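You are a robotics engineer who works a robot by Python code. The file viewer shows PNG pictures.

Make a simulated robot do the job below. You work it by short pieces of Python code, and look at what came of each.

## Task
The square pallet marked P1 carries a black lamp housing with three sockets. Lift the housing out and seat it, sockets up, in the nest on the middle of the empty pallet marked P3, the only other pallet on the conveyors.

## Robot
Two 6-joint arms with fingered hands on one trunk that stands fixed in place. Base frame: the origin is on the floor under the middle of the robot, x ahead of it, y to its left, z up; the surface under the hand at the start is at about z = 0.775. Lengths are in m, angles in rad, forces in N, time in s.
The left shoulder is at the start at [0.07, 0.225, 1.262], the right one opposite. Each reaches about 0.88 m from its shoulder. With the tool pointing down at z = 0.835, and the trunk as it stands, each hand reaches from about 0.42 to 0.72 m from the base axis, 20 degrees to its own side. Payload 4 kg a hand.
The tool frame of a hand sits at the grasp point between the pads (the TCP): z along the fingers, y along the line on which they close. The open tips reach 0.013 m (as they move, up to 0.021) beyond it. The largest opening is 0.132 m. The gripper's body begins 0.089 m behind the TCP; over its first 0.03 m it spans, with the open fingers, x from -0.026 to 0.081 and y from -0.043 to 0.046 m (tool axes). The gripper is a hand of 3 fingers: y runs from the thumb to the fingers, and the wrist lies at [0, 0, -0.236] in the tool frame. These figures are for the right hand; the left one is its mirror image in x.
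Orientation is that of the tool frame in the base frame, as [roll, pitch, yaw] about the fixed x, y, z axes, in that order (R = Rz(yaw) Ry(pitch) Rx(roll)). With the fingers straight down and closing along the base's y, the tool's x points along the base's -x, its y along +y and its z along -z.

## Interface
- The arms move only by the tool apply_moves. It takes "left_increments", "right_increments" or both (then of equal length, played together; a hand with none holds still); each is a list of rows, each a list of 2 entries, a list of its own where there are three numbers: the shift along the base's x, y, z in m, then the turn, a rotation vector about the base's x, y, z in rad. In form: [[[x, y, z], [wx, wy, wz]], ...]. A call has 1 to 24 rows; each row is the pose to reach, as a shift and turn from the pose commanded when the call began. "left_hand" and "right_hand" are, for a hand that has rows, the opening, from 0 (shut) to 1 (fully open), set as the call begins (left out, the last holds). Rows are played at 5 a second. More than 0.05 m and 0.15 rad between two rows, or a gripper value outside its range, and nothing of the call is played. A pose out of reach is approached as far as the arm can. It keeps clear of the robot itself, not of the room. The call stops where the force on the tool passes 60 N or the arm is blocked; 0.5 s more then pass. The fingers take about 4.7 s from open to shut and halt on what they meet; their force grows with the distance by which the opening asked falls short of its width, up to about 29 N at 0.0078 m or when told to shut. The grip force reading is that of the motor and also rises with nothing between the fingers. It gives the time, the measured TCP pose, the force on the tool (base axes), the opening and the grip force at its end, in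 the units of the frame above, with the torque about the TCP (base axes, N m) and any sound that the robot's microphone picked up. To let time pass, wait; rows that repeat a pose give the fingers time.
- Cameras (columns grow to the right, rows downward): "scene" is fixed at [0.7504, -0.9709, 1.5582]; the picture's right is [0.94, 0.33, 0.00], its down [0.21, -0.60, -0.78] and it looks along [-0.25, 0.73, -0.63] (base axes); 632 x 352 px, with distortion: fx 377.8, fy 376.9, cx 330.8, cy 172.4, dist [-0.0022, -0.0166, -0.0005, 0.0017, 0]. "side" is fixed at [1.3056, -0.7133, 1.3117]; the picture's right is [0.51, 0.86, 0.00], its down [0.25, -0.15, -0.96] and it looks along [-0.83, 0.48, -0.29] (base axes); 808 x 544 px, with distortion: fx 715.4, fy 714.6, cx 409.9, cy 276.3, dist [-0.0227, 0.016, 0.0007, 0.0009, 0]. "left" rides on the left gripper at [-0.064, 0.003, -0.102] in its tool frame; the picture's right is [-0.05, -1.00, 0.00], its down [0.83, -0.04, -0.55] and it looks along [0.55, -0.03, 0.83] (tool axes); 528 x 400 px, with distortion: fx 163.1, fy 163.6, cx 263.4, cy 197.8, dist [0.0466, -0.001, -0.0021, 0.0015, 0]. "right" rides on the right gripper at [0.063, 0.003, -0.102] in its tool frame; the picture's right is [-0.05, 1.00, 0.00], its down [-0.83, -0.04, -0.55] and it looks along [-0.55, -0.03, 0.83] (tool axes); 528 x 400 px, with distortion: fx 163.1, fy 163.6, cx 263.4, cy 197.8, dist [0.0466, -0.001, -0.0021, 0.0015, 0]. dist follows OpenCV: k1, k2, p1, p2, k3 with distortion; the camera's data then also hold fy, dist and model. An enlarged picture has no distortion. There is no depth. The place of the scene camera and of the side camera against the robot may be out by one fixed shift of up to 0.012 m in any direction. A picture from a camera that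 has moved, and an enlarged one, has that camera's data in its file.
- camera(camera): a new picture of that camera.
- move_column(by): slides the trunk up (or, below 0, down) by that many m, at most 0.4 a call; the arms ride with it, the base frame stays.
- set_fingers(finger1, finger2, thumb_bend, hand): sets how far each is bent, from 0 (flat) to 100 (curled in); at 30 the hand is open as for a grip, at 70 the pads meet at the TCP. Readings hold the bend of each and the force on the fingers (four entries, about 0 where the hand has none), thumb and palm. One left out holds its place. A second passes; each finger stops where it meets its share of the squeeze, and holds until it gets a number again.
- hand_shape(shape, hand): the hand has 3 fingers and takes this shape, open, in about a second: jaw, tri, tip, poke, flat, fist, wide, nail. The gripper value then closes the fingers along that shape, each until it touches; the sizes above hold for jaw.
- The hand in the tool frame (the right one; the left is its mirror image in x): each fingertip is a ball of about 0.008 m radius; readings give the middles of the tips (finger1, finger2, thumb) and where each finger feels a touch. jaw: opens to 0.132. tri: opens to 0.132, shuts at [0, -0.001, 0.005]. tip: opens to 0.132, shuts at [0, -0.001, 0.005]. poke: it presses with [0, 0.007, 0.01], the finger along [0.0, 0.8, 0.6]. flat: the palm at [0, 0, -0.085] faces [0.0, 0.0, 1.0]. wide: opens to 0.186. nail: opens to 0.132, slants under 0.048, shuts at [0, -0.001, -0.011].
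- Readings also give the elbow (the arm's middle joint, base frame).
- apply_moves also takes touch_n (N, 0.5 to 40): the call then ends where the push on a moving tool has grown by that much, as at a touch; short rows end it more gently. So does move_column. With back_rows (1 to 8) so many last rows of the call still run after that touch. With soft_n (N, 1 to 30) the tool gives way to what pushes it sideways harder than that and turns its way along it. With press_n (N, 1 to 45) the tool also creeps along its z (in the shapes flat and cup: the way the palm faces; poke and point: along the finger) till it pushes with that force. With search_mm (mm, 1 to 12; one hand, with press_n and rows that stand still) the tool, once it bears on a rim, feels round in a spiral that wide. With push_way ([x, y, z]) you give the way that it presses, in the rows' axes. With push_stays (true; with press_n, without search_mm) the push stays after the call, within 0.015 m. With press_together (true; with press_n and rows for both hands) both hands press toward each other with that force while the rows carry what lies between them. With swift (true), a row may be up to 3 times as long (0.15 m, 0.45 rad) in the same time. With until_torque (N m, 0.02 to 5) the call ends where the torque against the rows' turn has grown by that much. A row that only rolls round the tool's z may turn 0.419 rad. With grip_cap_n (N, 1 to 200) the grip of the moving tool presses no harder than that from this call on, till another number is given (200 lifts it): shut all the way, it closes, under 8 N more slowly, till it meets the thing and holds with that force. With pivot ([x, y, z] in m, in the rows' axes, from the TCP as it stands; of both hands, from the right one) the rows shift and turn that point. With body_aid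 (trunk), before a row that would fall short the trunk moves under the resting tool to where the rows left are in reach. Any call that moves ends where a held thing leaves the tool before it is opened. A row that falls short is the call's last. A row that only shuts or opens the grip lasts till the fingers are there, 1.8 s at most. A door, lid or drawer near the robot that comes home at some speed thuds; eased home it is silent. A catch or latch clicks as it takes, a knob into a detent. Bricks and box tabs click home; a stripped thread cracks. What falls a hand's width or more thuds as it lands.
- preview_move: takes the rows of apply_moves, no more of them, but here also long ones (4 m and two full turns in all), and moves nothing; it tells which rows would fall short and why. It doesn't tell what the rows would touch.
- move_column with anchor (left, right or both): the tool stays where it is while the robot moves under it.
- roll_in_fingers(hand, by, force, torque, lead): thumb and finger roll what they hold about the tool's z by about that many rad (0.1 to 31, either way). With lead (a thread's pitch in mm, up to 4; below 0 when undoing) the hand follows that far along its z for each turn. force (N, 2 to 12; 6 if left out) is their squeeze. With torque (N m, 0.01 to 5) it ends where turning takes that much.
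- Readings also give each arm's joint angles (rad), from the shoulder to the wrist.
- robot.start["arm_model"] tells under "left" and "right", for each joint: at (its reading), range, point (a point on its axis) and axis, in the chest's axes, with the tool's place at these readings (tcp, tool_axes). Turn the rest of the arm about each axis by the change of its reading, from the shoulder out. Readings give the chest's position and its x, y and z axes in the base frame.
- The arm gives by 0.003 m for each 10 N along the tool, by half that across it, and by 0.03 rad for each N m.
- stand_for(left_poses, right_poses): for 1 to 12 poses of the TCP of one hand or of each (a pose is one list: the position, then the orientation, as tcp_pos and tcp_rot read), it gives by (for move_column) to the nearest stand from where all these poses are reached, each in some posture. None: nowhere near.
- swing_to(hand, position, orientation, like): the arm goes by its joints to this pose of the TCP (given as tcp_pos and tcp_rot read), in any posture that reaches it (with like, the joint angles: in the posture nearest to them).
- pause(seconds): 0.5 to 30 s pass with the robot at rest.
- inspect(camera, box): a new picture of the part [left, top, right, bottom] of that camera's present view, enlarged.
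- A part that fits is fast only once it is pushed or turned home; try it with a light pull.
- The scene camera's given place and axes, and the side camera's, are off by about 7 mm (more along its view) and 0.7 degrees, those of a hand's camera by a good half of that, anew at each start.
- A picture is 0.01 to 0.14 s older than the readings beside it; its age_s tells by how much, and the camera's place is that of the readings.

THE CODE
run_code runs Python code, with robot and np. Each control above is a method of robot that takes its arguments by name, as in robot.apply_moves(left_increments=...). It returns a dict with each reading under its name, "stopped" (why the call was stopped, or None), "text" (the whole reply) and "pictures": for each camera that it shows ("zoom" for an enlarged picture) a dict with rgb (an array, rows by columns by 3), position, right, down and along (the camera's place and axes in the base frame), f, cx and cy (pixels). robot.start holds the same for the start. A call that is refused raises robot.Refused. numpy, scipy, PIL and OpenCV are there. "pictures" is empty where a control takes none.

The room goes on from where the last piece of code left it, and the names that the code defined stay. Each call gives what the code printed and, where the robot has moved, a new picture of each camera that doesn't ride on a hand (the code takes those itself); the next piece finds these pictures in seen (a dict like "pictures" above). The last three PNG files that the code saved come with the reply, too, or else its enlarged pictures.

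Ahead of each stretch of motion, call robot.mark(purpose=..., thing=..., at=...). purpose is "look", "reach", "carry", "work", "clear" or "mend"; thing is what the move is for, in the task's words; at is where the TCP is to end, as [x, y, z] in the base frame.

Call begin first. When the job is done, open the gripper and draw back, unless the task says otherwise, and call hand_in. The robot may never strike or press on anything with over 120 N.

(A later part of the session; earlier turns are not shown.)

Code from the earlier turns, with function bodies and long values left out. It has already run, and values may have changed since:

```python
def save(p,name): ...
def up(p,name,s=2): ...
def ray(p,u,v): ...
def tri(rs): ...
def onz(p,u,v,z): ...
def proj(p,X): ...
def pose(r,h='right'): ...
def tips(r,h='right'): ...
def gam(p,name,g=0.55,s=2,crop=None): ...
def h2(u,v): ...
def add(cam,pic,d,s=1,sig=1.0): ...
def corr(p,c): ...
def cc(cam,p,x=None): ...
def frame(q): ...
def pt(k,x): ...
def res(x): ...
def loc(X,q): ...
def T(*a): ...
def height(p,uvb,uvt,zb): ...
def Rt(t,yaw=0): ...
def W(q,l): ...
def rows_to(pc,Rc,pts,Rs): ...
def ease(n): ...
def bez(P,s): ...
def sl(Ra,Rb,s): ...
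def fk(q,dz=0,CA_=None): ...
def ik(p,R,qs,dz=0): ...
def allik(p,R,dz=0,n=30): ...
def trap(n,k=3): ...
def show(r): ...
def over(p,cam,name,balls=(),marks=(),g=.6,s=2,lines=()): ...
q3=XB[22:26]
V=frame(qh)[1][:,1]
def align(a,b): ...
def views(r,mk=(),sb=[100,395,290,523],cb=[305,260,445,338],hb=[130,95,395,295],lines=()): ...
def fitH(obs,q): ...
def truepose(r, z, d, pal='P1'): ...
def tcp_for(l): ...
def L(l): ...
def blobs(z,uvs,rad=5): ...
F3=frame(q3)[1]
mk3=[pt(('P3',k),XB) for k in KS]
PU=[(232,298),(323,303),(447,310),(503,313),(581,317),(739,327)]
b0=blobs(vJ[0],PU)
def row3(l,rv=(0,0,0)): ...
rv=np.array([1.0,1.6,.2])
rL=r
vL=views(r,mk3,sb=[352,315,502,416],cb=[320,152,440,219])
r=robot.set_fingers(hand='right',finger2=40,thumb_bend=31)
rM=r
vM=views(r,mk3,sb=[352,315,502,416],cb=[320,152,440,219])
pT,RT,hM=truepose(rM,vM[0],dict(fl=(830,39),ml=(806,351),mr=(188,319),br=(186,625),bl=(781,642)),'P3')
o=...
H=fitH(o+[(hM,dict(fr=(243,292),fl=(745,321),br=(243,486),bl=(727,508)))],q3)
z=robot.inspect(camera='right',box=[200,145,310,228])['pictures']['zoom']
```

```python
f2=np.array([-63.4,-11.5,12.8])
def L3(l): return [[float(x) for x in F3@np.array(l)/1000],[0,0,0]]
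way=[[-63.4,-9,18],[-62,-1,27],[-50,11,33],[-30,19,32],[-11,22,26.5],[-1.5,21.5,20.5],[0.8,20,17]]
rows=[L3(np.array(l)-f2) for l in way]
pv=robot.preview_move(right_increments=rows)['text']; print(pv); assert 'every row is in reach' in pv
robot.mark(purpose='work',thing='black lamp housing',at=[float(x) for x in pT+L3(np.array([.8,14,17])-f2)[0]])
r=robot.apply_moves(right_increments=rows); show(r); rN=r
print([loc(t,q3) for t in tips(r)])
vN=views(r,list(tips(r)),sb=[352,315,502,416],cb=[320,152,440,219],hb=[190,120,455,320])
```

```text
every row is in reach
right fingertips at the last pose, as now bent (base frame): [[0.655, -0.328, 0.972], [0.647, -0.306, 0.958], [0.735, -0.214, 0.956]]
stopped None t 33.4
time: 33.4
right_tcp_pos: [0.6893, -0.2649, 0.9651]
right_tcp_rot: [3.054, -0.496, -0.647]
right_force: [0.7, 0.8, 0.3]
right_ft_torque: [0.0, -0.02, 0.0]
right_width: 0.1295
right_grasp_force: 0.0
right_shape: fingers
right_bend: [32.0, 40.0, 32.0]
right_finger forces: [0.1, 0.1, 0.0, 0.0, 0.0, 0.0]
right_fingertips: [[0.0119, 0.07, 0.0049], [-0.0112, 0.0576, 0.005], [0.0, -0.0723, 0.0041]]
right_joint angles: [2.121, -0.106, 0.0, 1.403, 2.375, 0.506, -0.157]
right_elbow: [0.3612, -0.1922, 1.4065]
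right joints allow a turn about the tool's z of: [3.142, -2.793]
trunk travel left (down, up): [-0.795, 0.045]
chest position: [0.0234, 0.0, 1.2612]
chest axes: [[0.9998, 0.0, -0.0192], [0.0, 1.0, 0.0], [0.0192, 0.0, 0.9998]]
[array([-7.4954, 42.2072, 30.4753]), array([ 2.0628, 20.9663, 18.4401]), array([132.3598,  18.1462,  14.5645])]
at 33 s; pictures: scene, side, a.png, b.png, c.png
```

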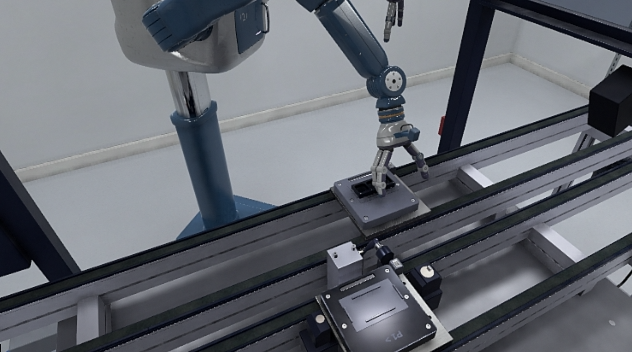

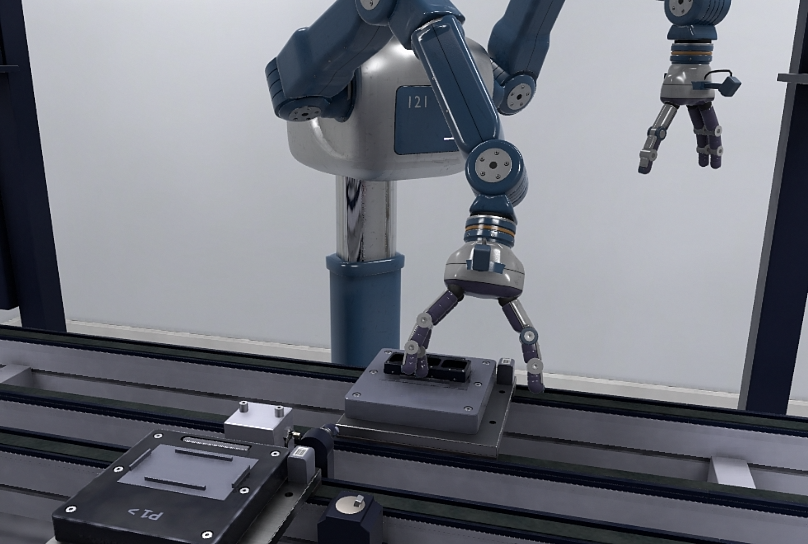

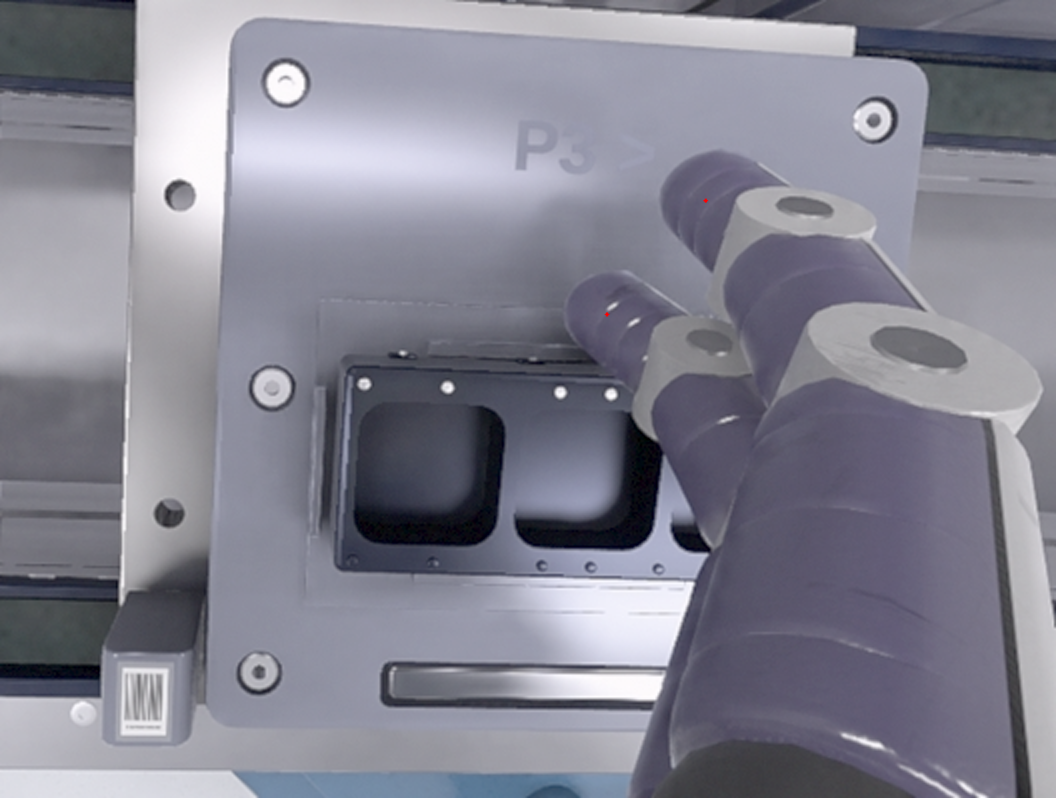

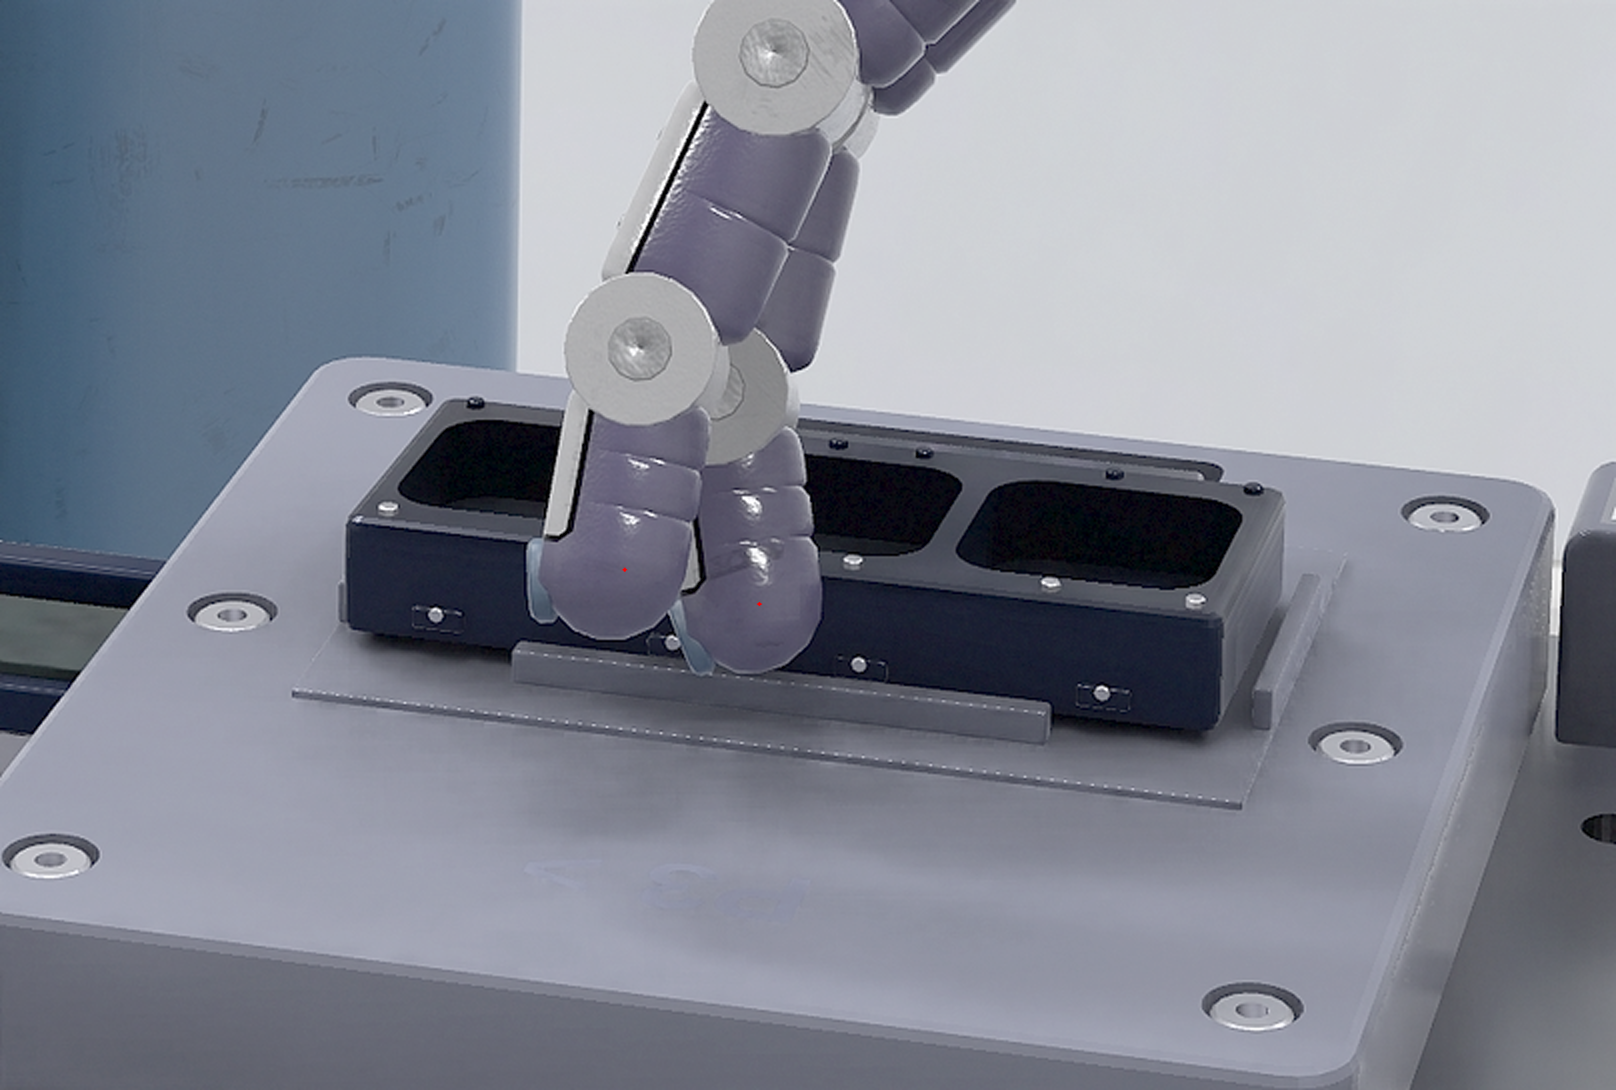

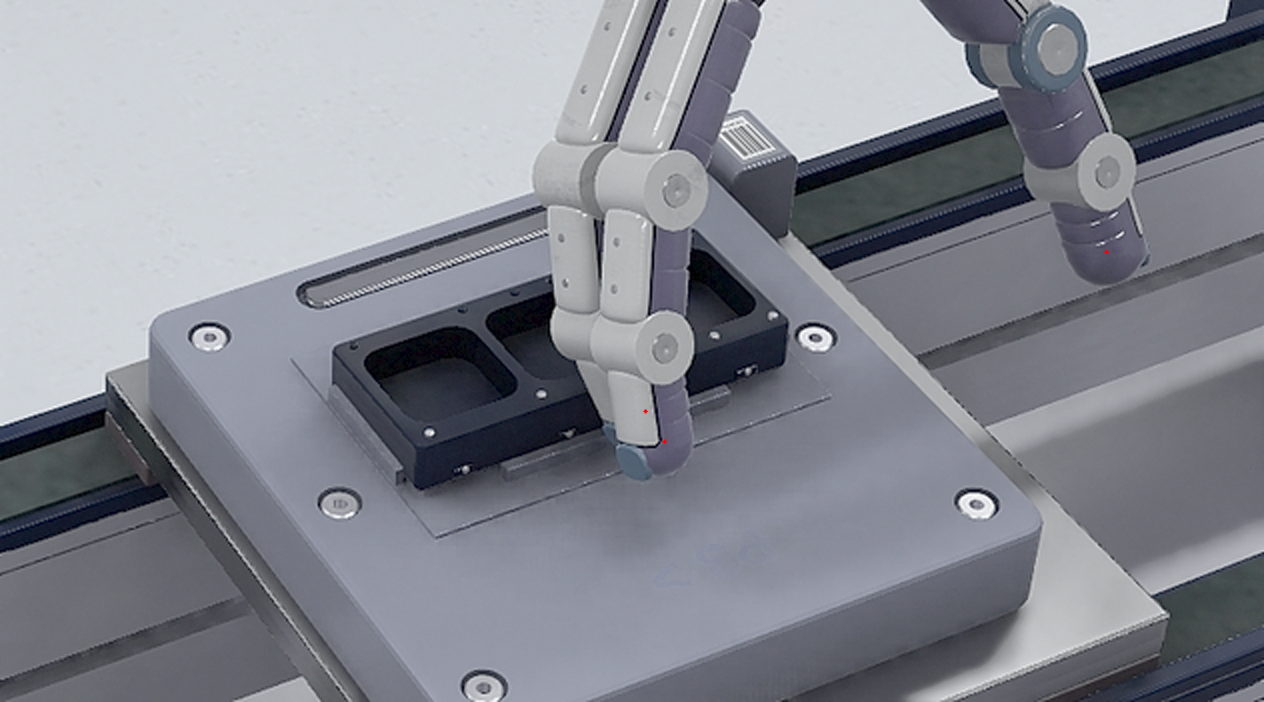

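```python
pT,RT,hN=truepose(rN,vN[0],dict(fr=(286,82),fl=(874,120),mr=(272,387),br=(259,672)),'P3')
a=loc(RT@np.array([-.012,.0576,.005])+pT,q3); b=loc(T((cc('side',vN[1]),(754,606)),(hN,(607,313)))[0],q3); print(a,b)
f2=(a+b)/2
assert np.linalg.norm(a-b)<2.5
way=[[1,17.8,16.8],[1,16.2,16.2],[1,15.2,16.0],[1,14.4,16.0]]
r=robot.apply_moves(right_increments=[L3(np.array(l)-f2) for l in way],touch_n=2.5); show(r); rO=r
print([loc(t,q3) for t in tips(r)])
vO=views(r,(),sb=[352,315,502,416],cb=[320,152,440,219],hb=[190,120,455,320])
```

```text
pose corr [-0.0016 -0.0004 -0.0016 -0.0023 -0.0006  0.0006] 6.204551945568885
[ 0.5181 19.4274 16.5467] [ 1.2027 20.364  17.7901]
stopped None t 34.7
time: 34.7
right_tcp_pos: [0.6856, -0.262, 0.9645]
right_tcp_rot: [3.056, -0.496, -0.647]
right_force: [-0.5, 0.3, -0.3]
right_ft_torque: [-0.01, -0.02, -0.01]
right_width: 0.1295
right_grasp_force: 0.3
right_shape: fingers
right_bend: [32.0, 40.0, 32.0]
right_finger forces: [0.1, 0.1, 0.0, 0.0, 0.1, 0.0]
right_fingertips: [[0.0119, 0.07, 0.0049], [-0.0119, 0.0583, 0.0056], [0.0, -0.0723, 0.0041]]
right_joint angles: [2.126, -0.117, 0.0, 1.422, 2.368, 0.496, -0.138]
right_elbow: [0.3589, -0.1866, 1.4061]
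right joints allow a turn about the tool's z of: [3.142, -2.793]
trunk travel left (down, up): [-0.795, 0.045]
chest position: [0.0233, 0.0, 1.2612]
chest axes: [[0.9998, 0.0, -0.0192], [0.0, 1.0, 0.0], [0.0192, 0.0, 0.9998]]
[array([-8.0417, 37.6052, 29.7519]), array([ 0.7267, 16.0974, 16.9321]), array([131.818 ,  13.4074,  14.0906])]
at 35 s; pictures: scene, side, a.png, b.png, c.png
```

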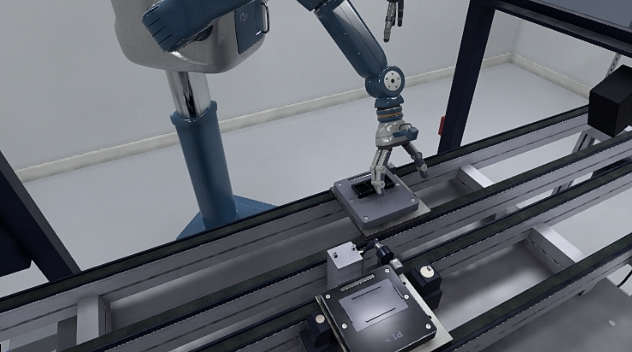

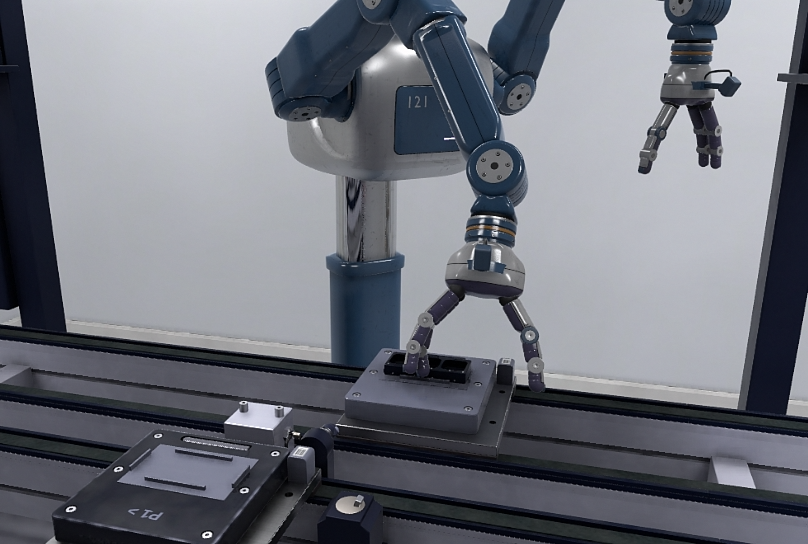

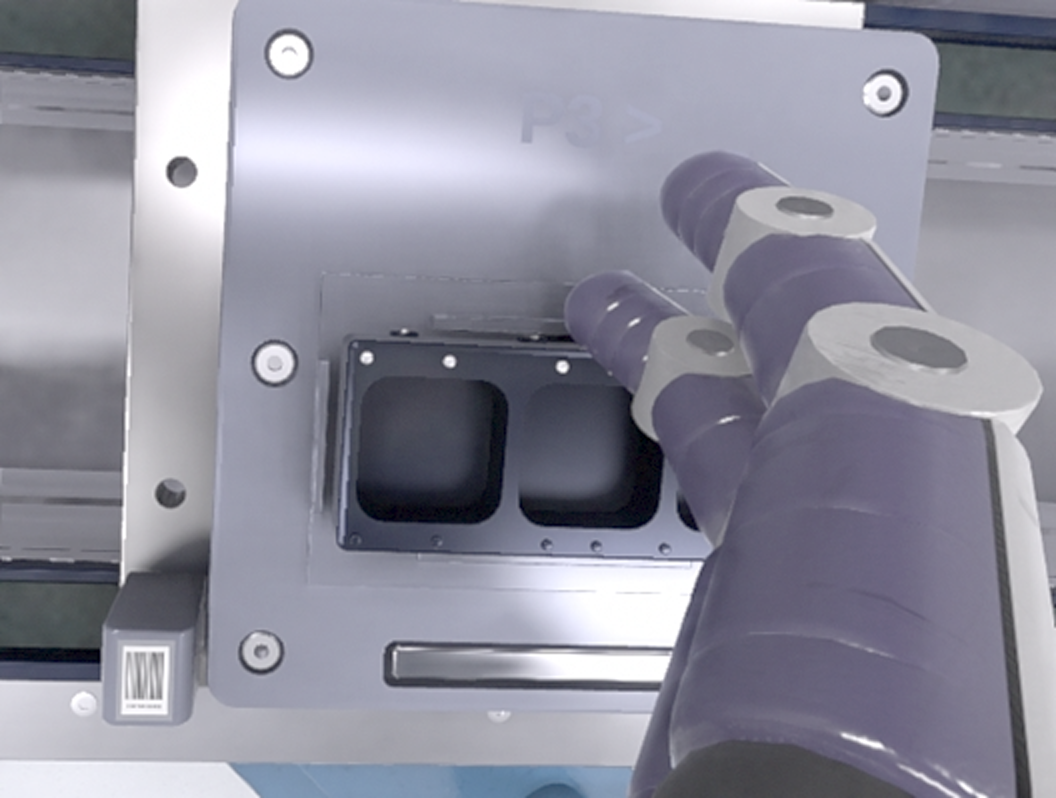

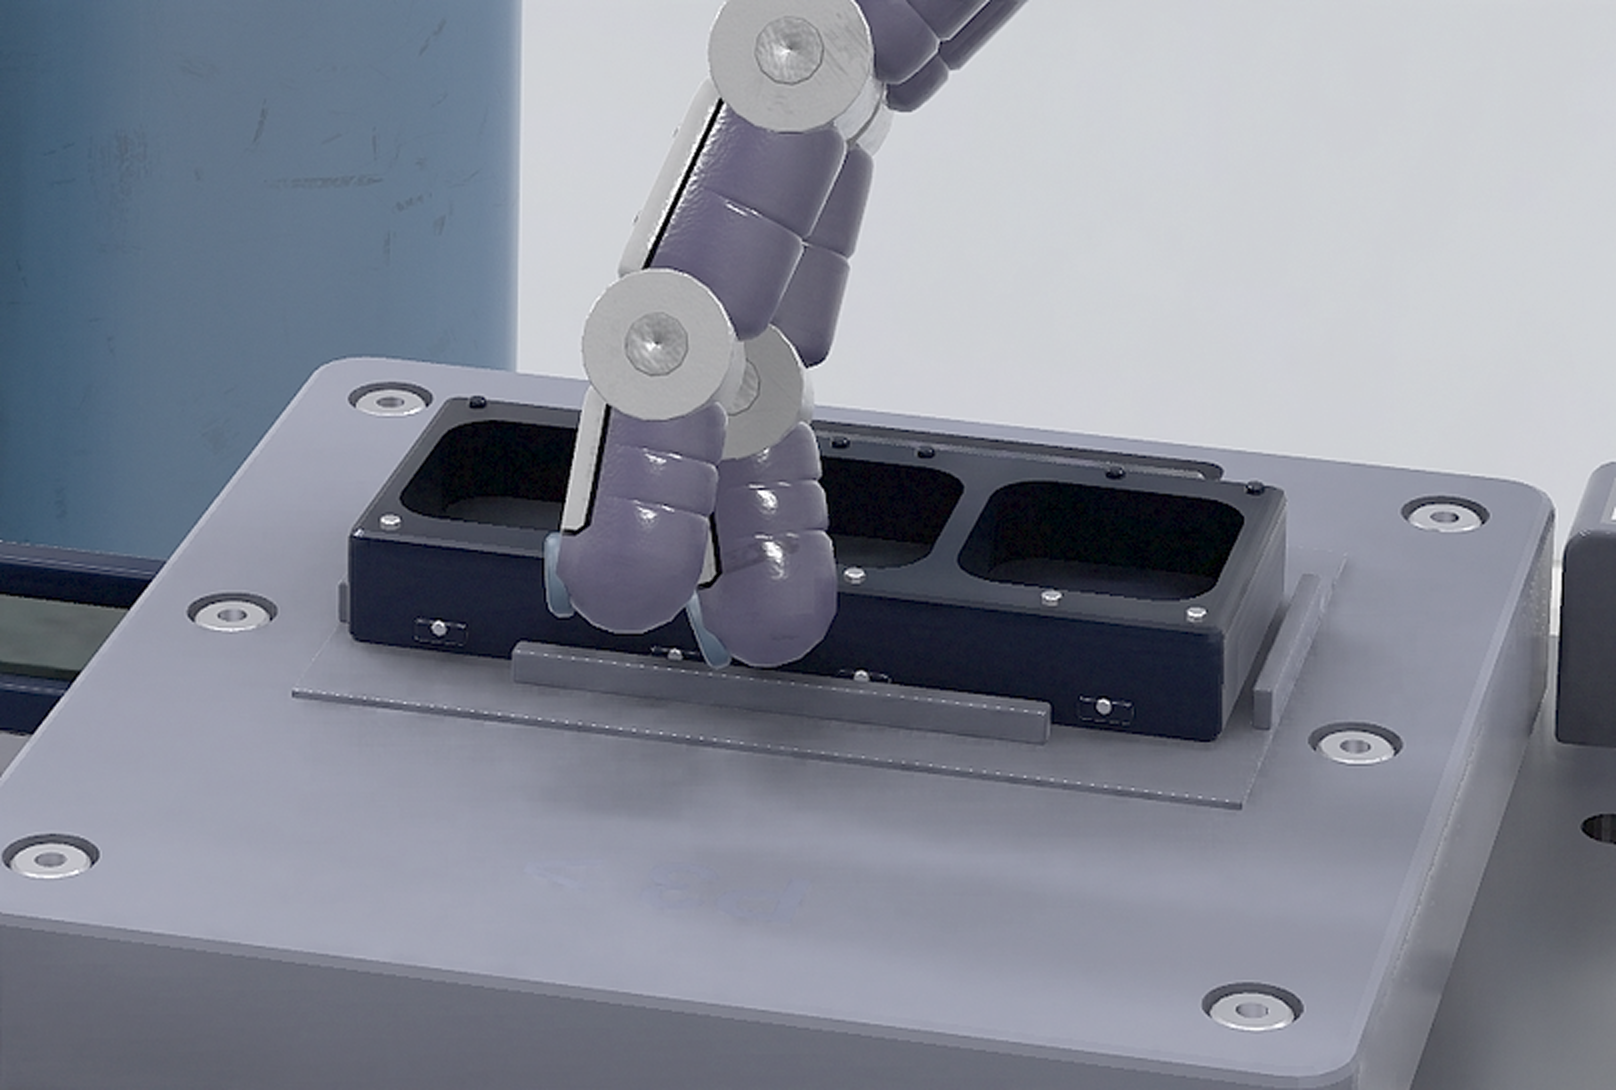

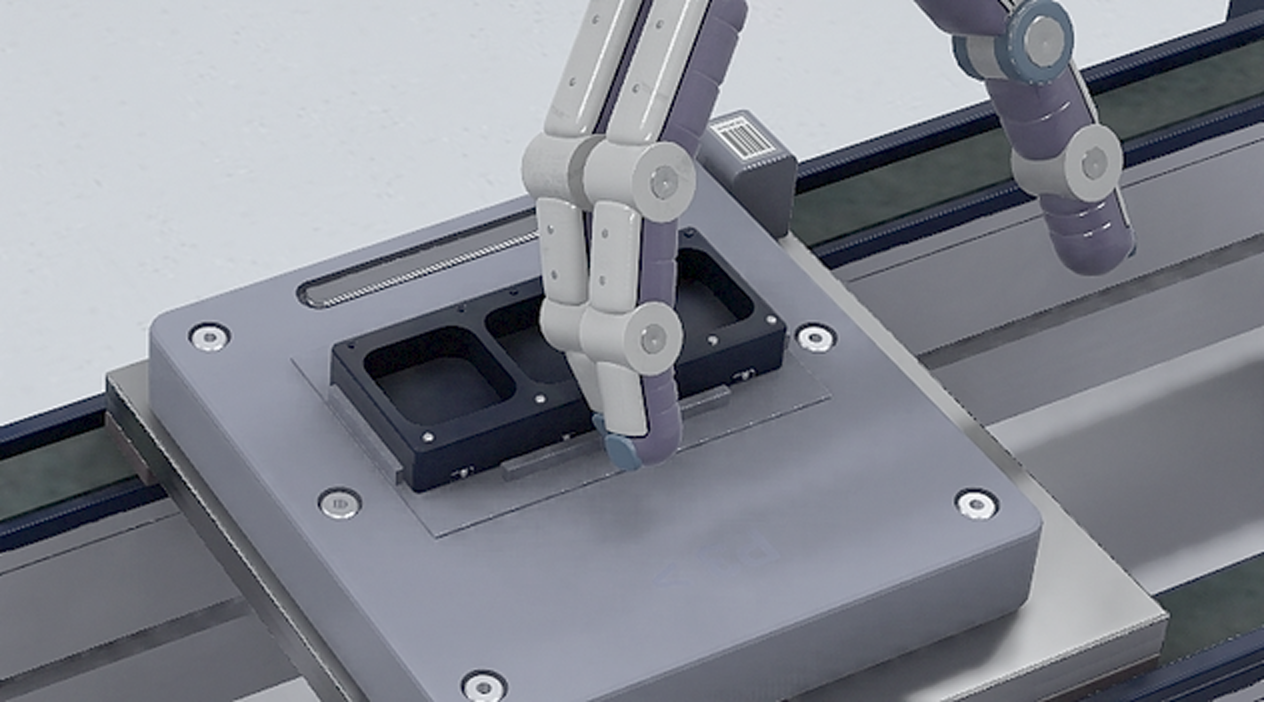

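```python
H=fitH([(cc('side',vO[1]),dict(fl=(390,520),fr=(1197,613),bl=(477,401),br=(1255,487))),(cc('scene',vO[2]),dict(fl=(428,437),fr=(771,319),br=(689,233),bl=(352,345)))],q3)
cs=[H(l) for l in ([49.15,20.7,-13.5],[-49.15,20.7,-13.5],[49.15,-20.7,-13.5],[-49.15,-20.7,-13.5])]; print(cs)
assert max(abs(c[2]-1.15) for c in cs)<.5
way=[[0,3,7],[0,3,22],[-3,0,45],[-9,-8,74],[-16,-20,102],[-22,-32,124],[-26,-40,137],[-28,-43,142]]
rows=[L3(l) for l in way]
pv=robot.preview_move(right_increments=rows)['text']; print(pv); assert 'every row is in reach' in pv
robot.mark(purpose='clear',thing='black lamp housing',at=[float(x) for x in np.array(rO['right_tcp_pos'])+rows[-1][0]])
r=robot.apply_moves(right_increments=rows,right_hand=1.0); show(r)
vP=views(r,mk3,sb=[352,315,502,416],cb=[320,152,440,219],hb=[220,110,380,230])
```

```text
housing pins centre [  1.4395 -13.3195  15.6067] rot deg [0.1499 0.0278 0.138 ] rms 0.14816804455164198
[array([49.9829,  7.385 ,  1.2871]), array([-48.3168,   7.1481,   1.3345]), array([ 50.0826, -34.0148,   1.1788]), array([-48.2171, -34.2516,   1.2261])]
every row is in reach
right fingertips at the last pose, as now bent (base frame): [[0.601, -0.313, 1.113], [0.592, -0.292, 1.1], [0.683, -0.197, 1.097]]
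stopped None t 36.8
time: 36.8
right_tcp_pos: [0.6357, -0.2522, 1.1063]
right_tcp_rot: [3.056, -0.5, -0.648]
right_force: [-0.3, 0.0, -0.6]
right_ft_torque: [0.01, 0.0, 0.0]
right_width: 0.132
right_grasp_force: 0.1
right_shape: jaw
right_bend: [30.0, 30.0, 30.0]
right_finger forces: [0.1, 0.0, 0.1, 0.0, 0.0, 0.1]
right_fingertips: [[0.0132, 0.0732, 0.0055], [-0.0123, 0.0742, 0.0044], [0.0008, -0.0769, 0.0047]]
right_joint angles: [2.545, -0.183, 0.0, 1.686, 2.66, 0.583, -0.4]
right_elbow: [0.273, -0.1662, 1.5066]
right joints allow a turn about the tool's z of: [3.316, -2.618]
trunk travel left (down, up): [-0.795, 0.045]
chest position: [0.0232, 0.0, 1.2612]
chest axes: [[0.9998, 0.0, -0.0191], [0.0, 1.0, 0.0], [0.0191, 0.0, 0.9998]]
at 37 s; pictures: scene, side, a.png, b.png, c.png
```

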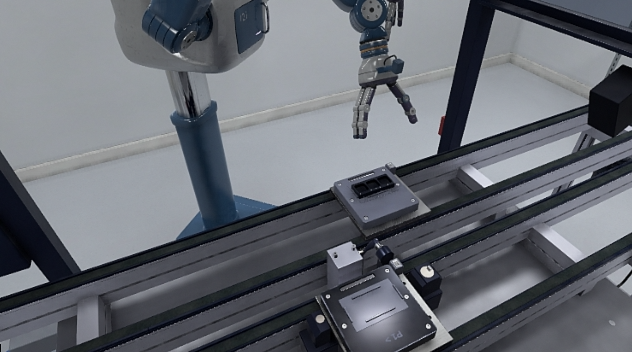

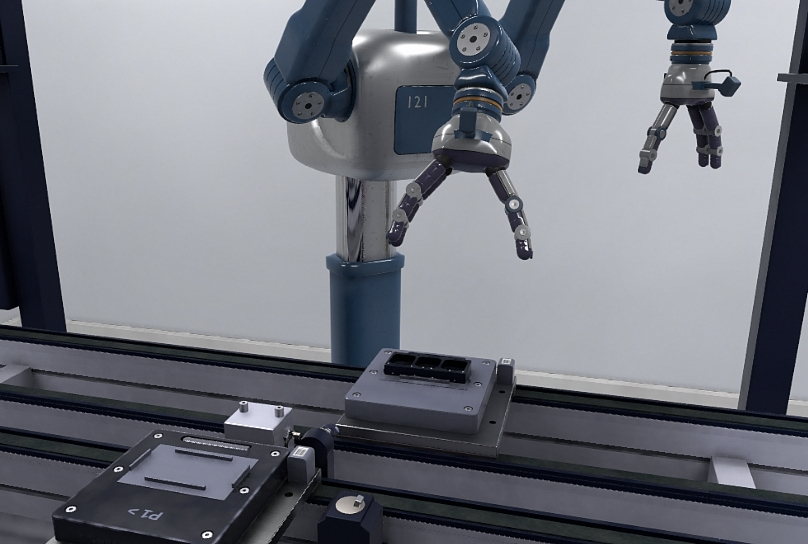

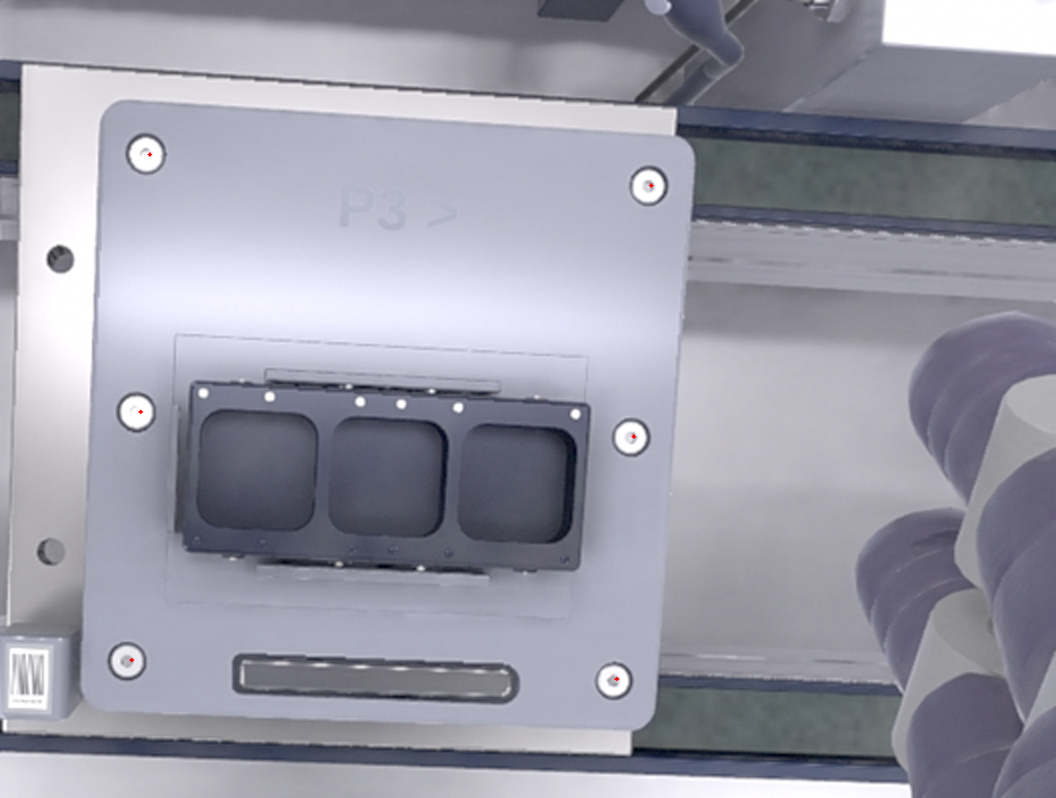

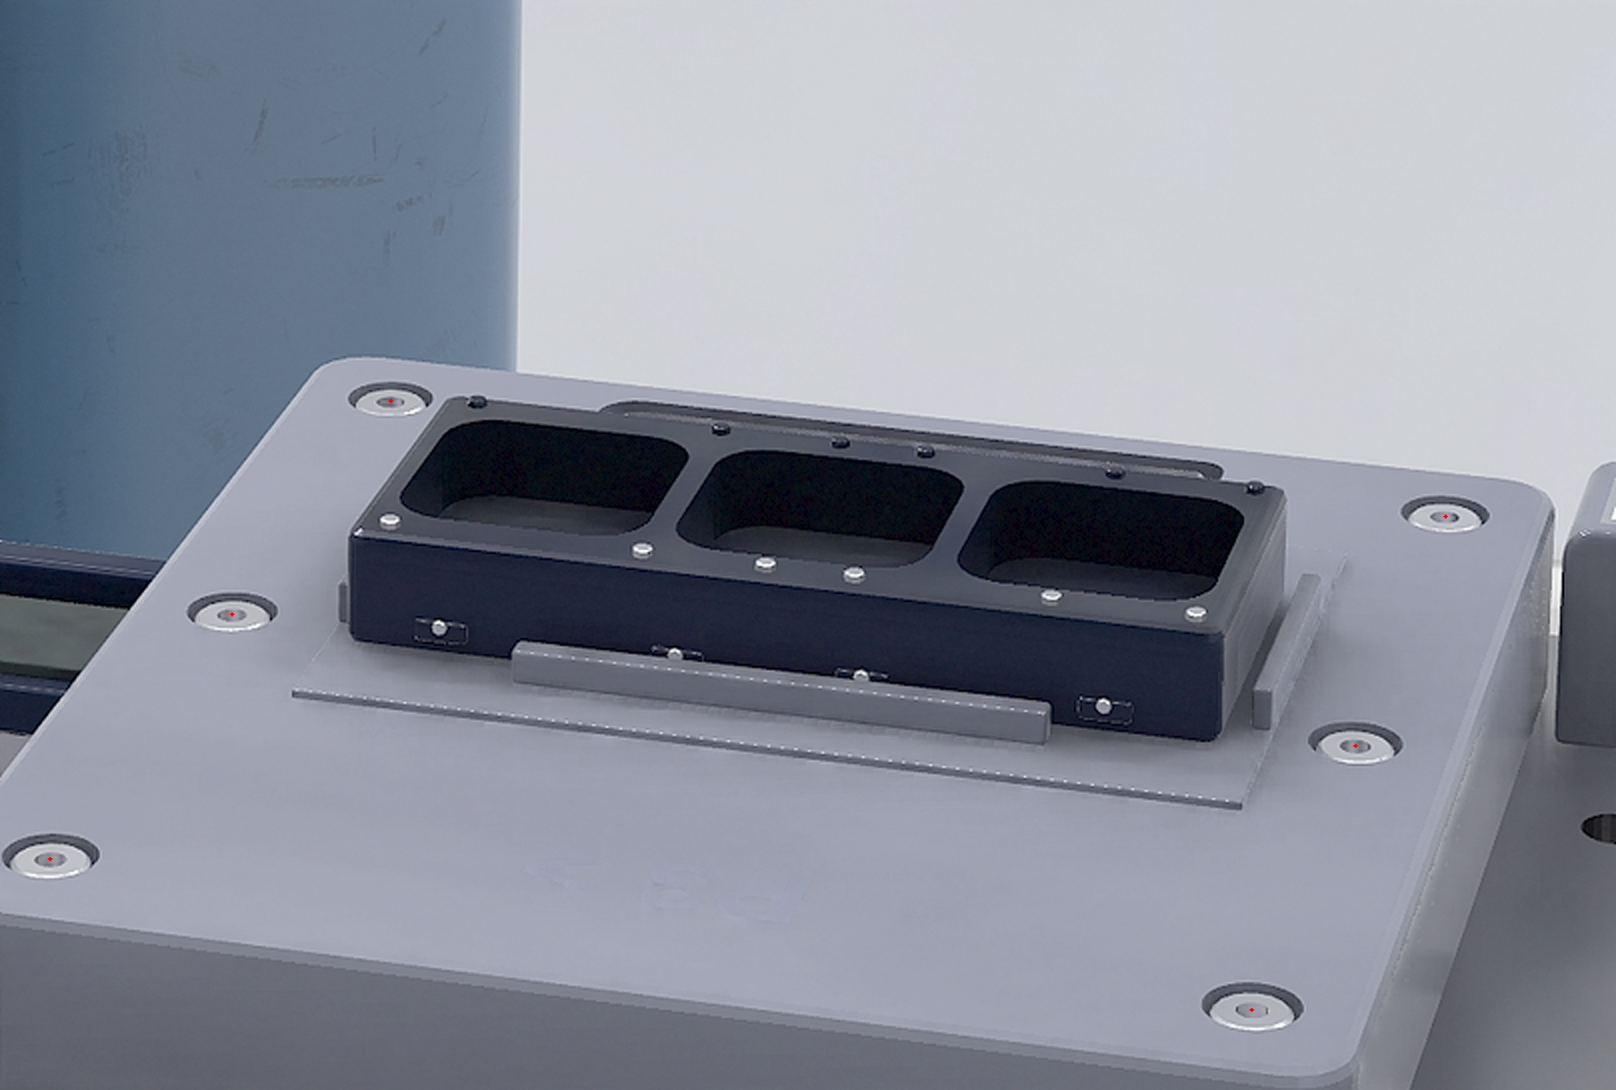

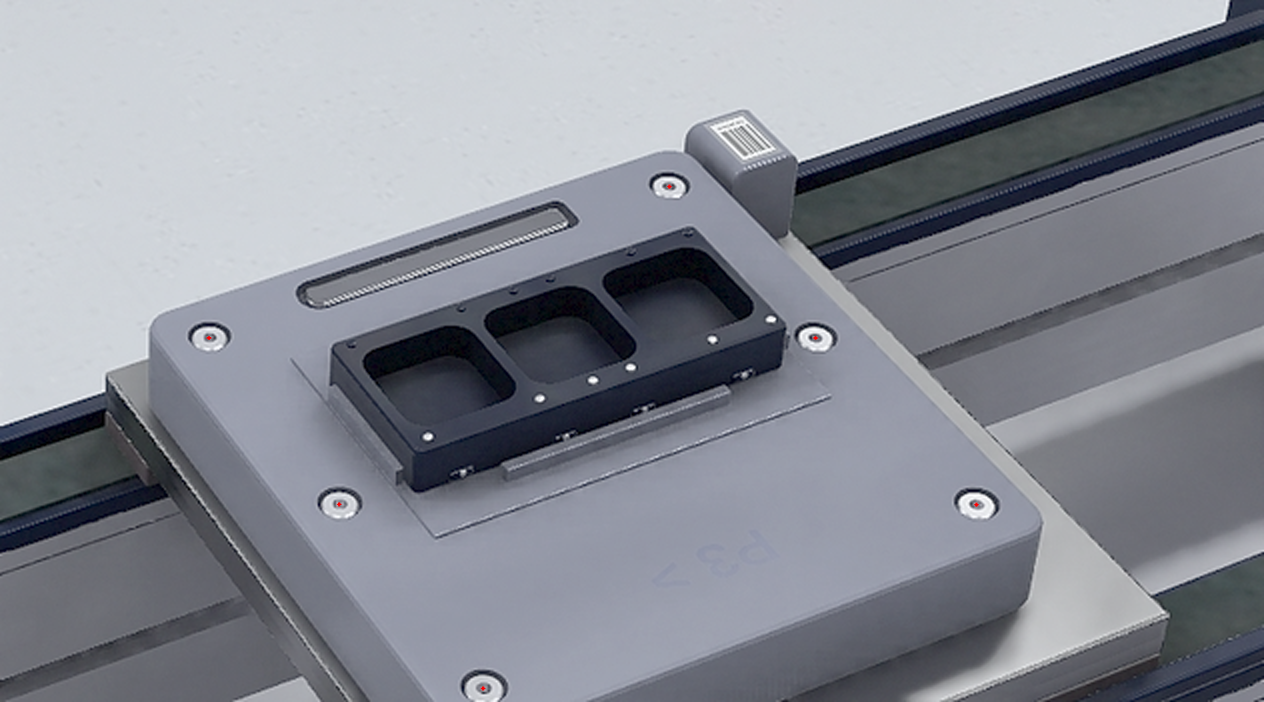

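Request:
hand_in()

```text
Handed in.
```

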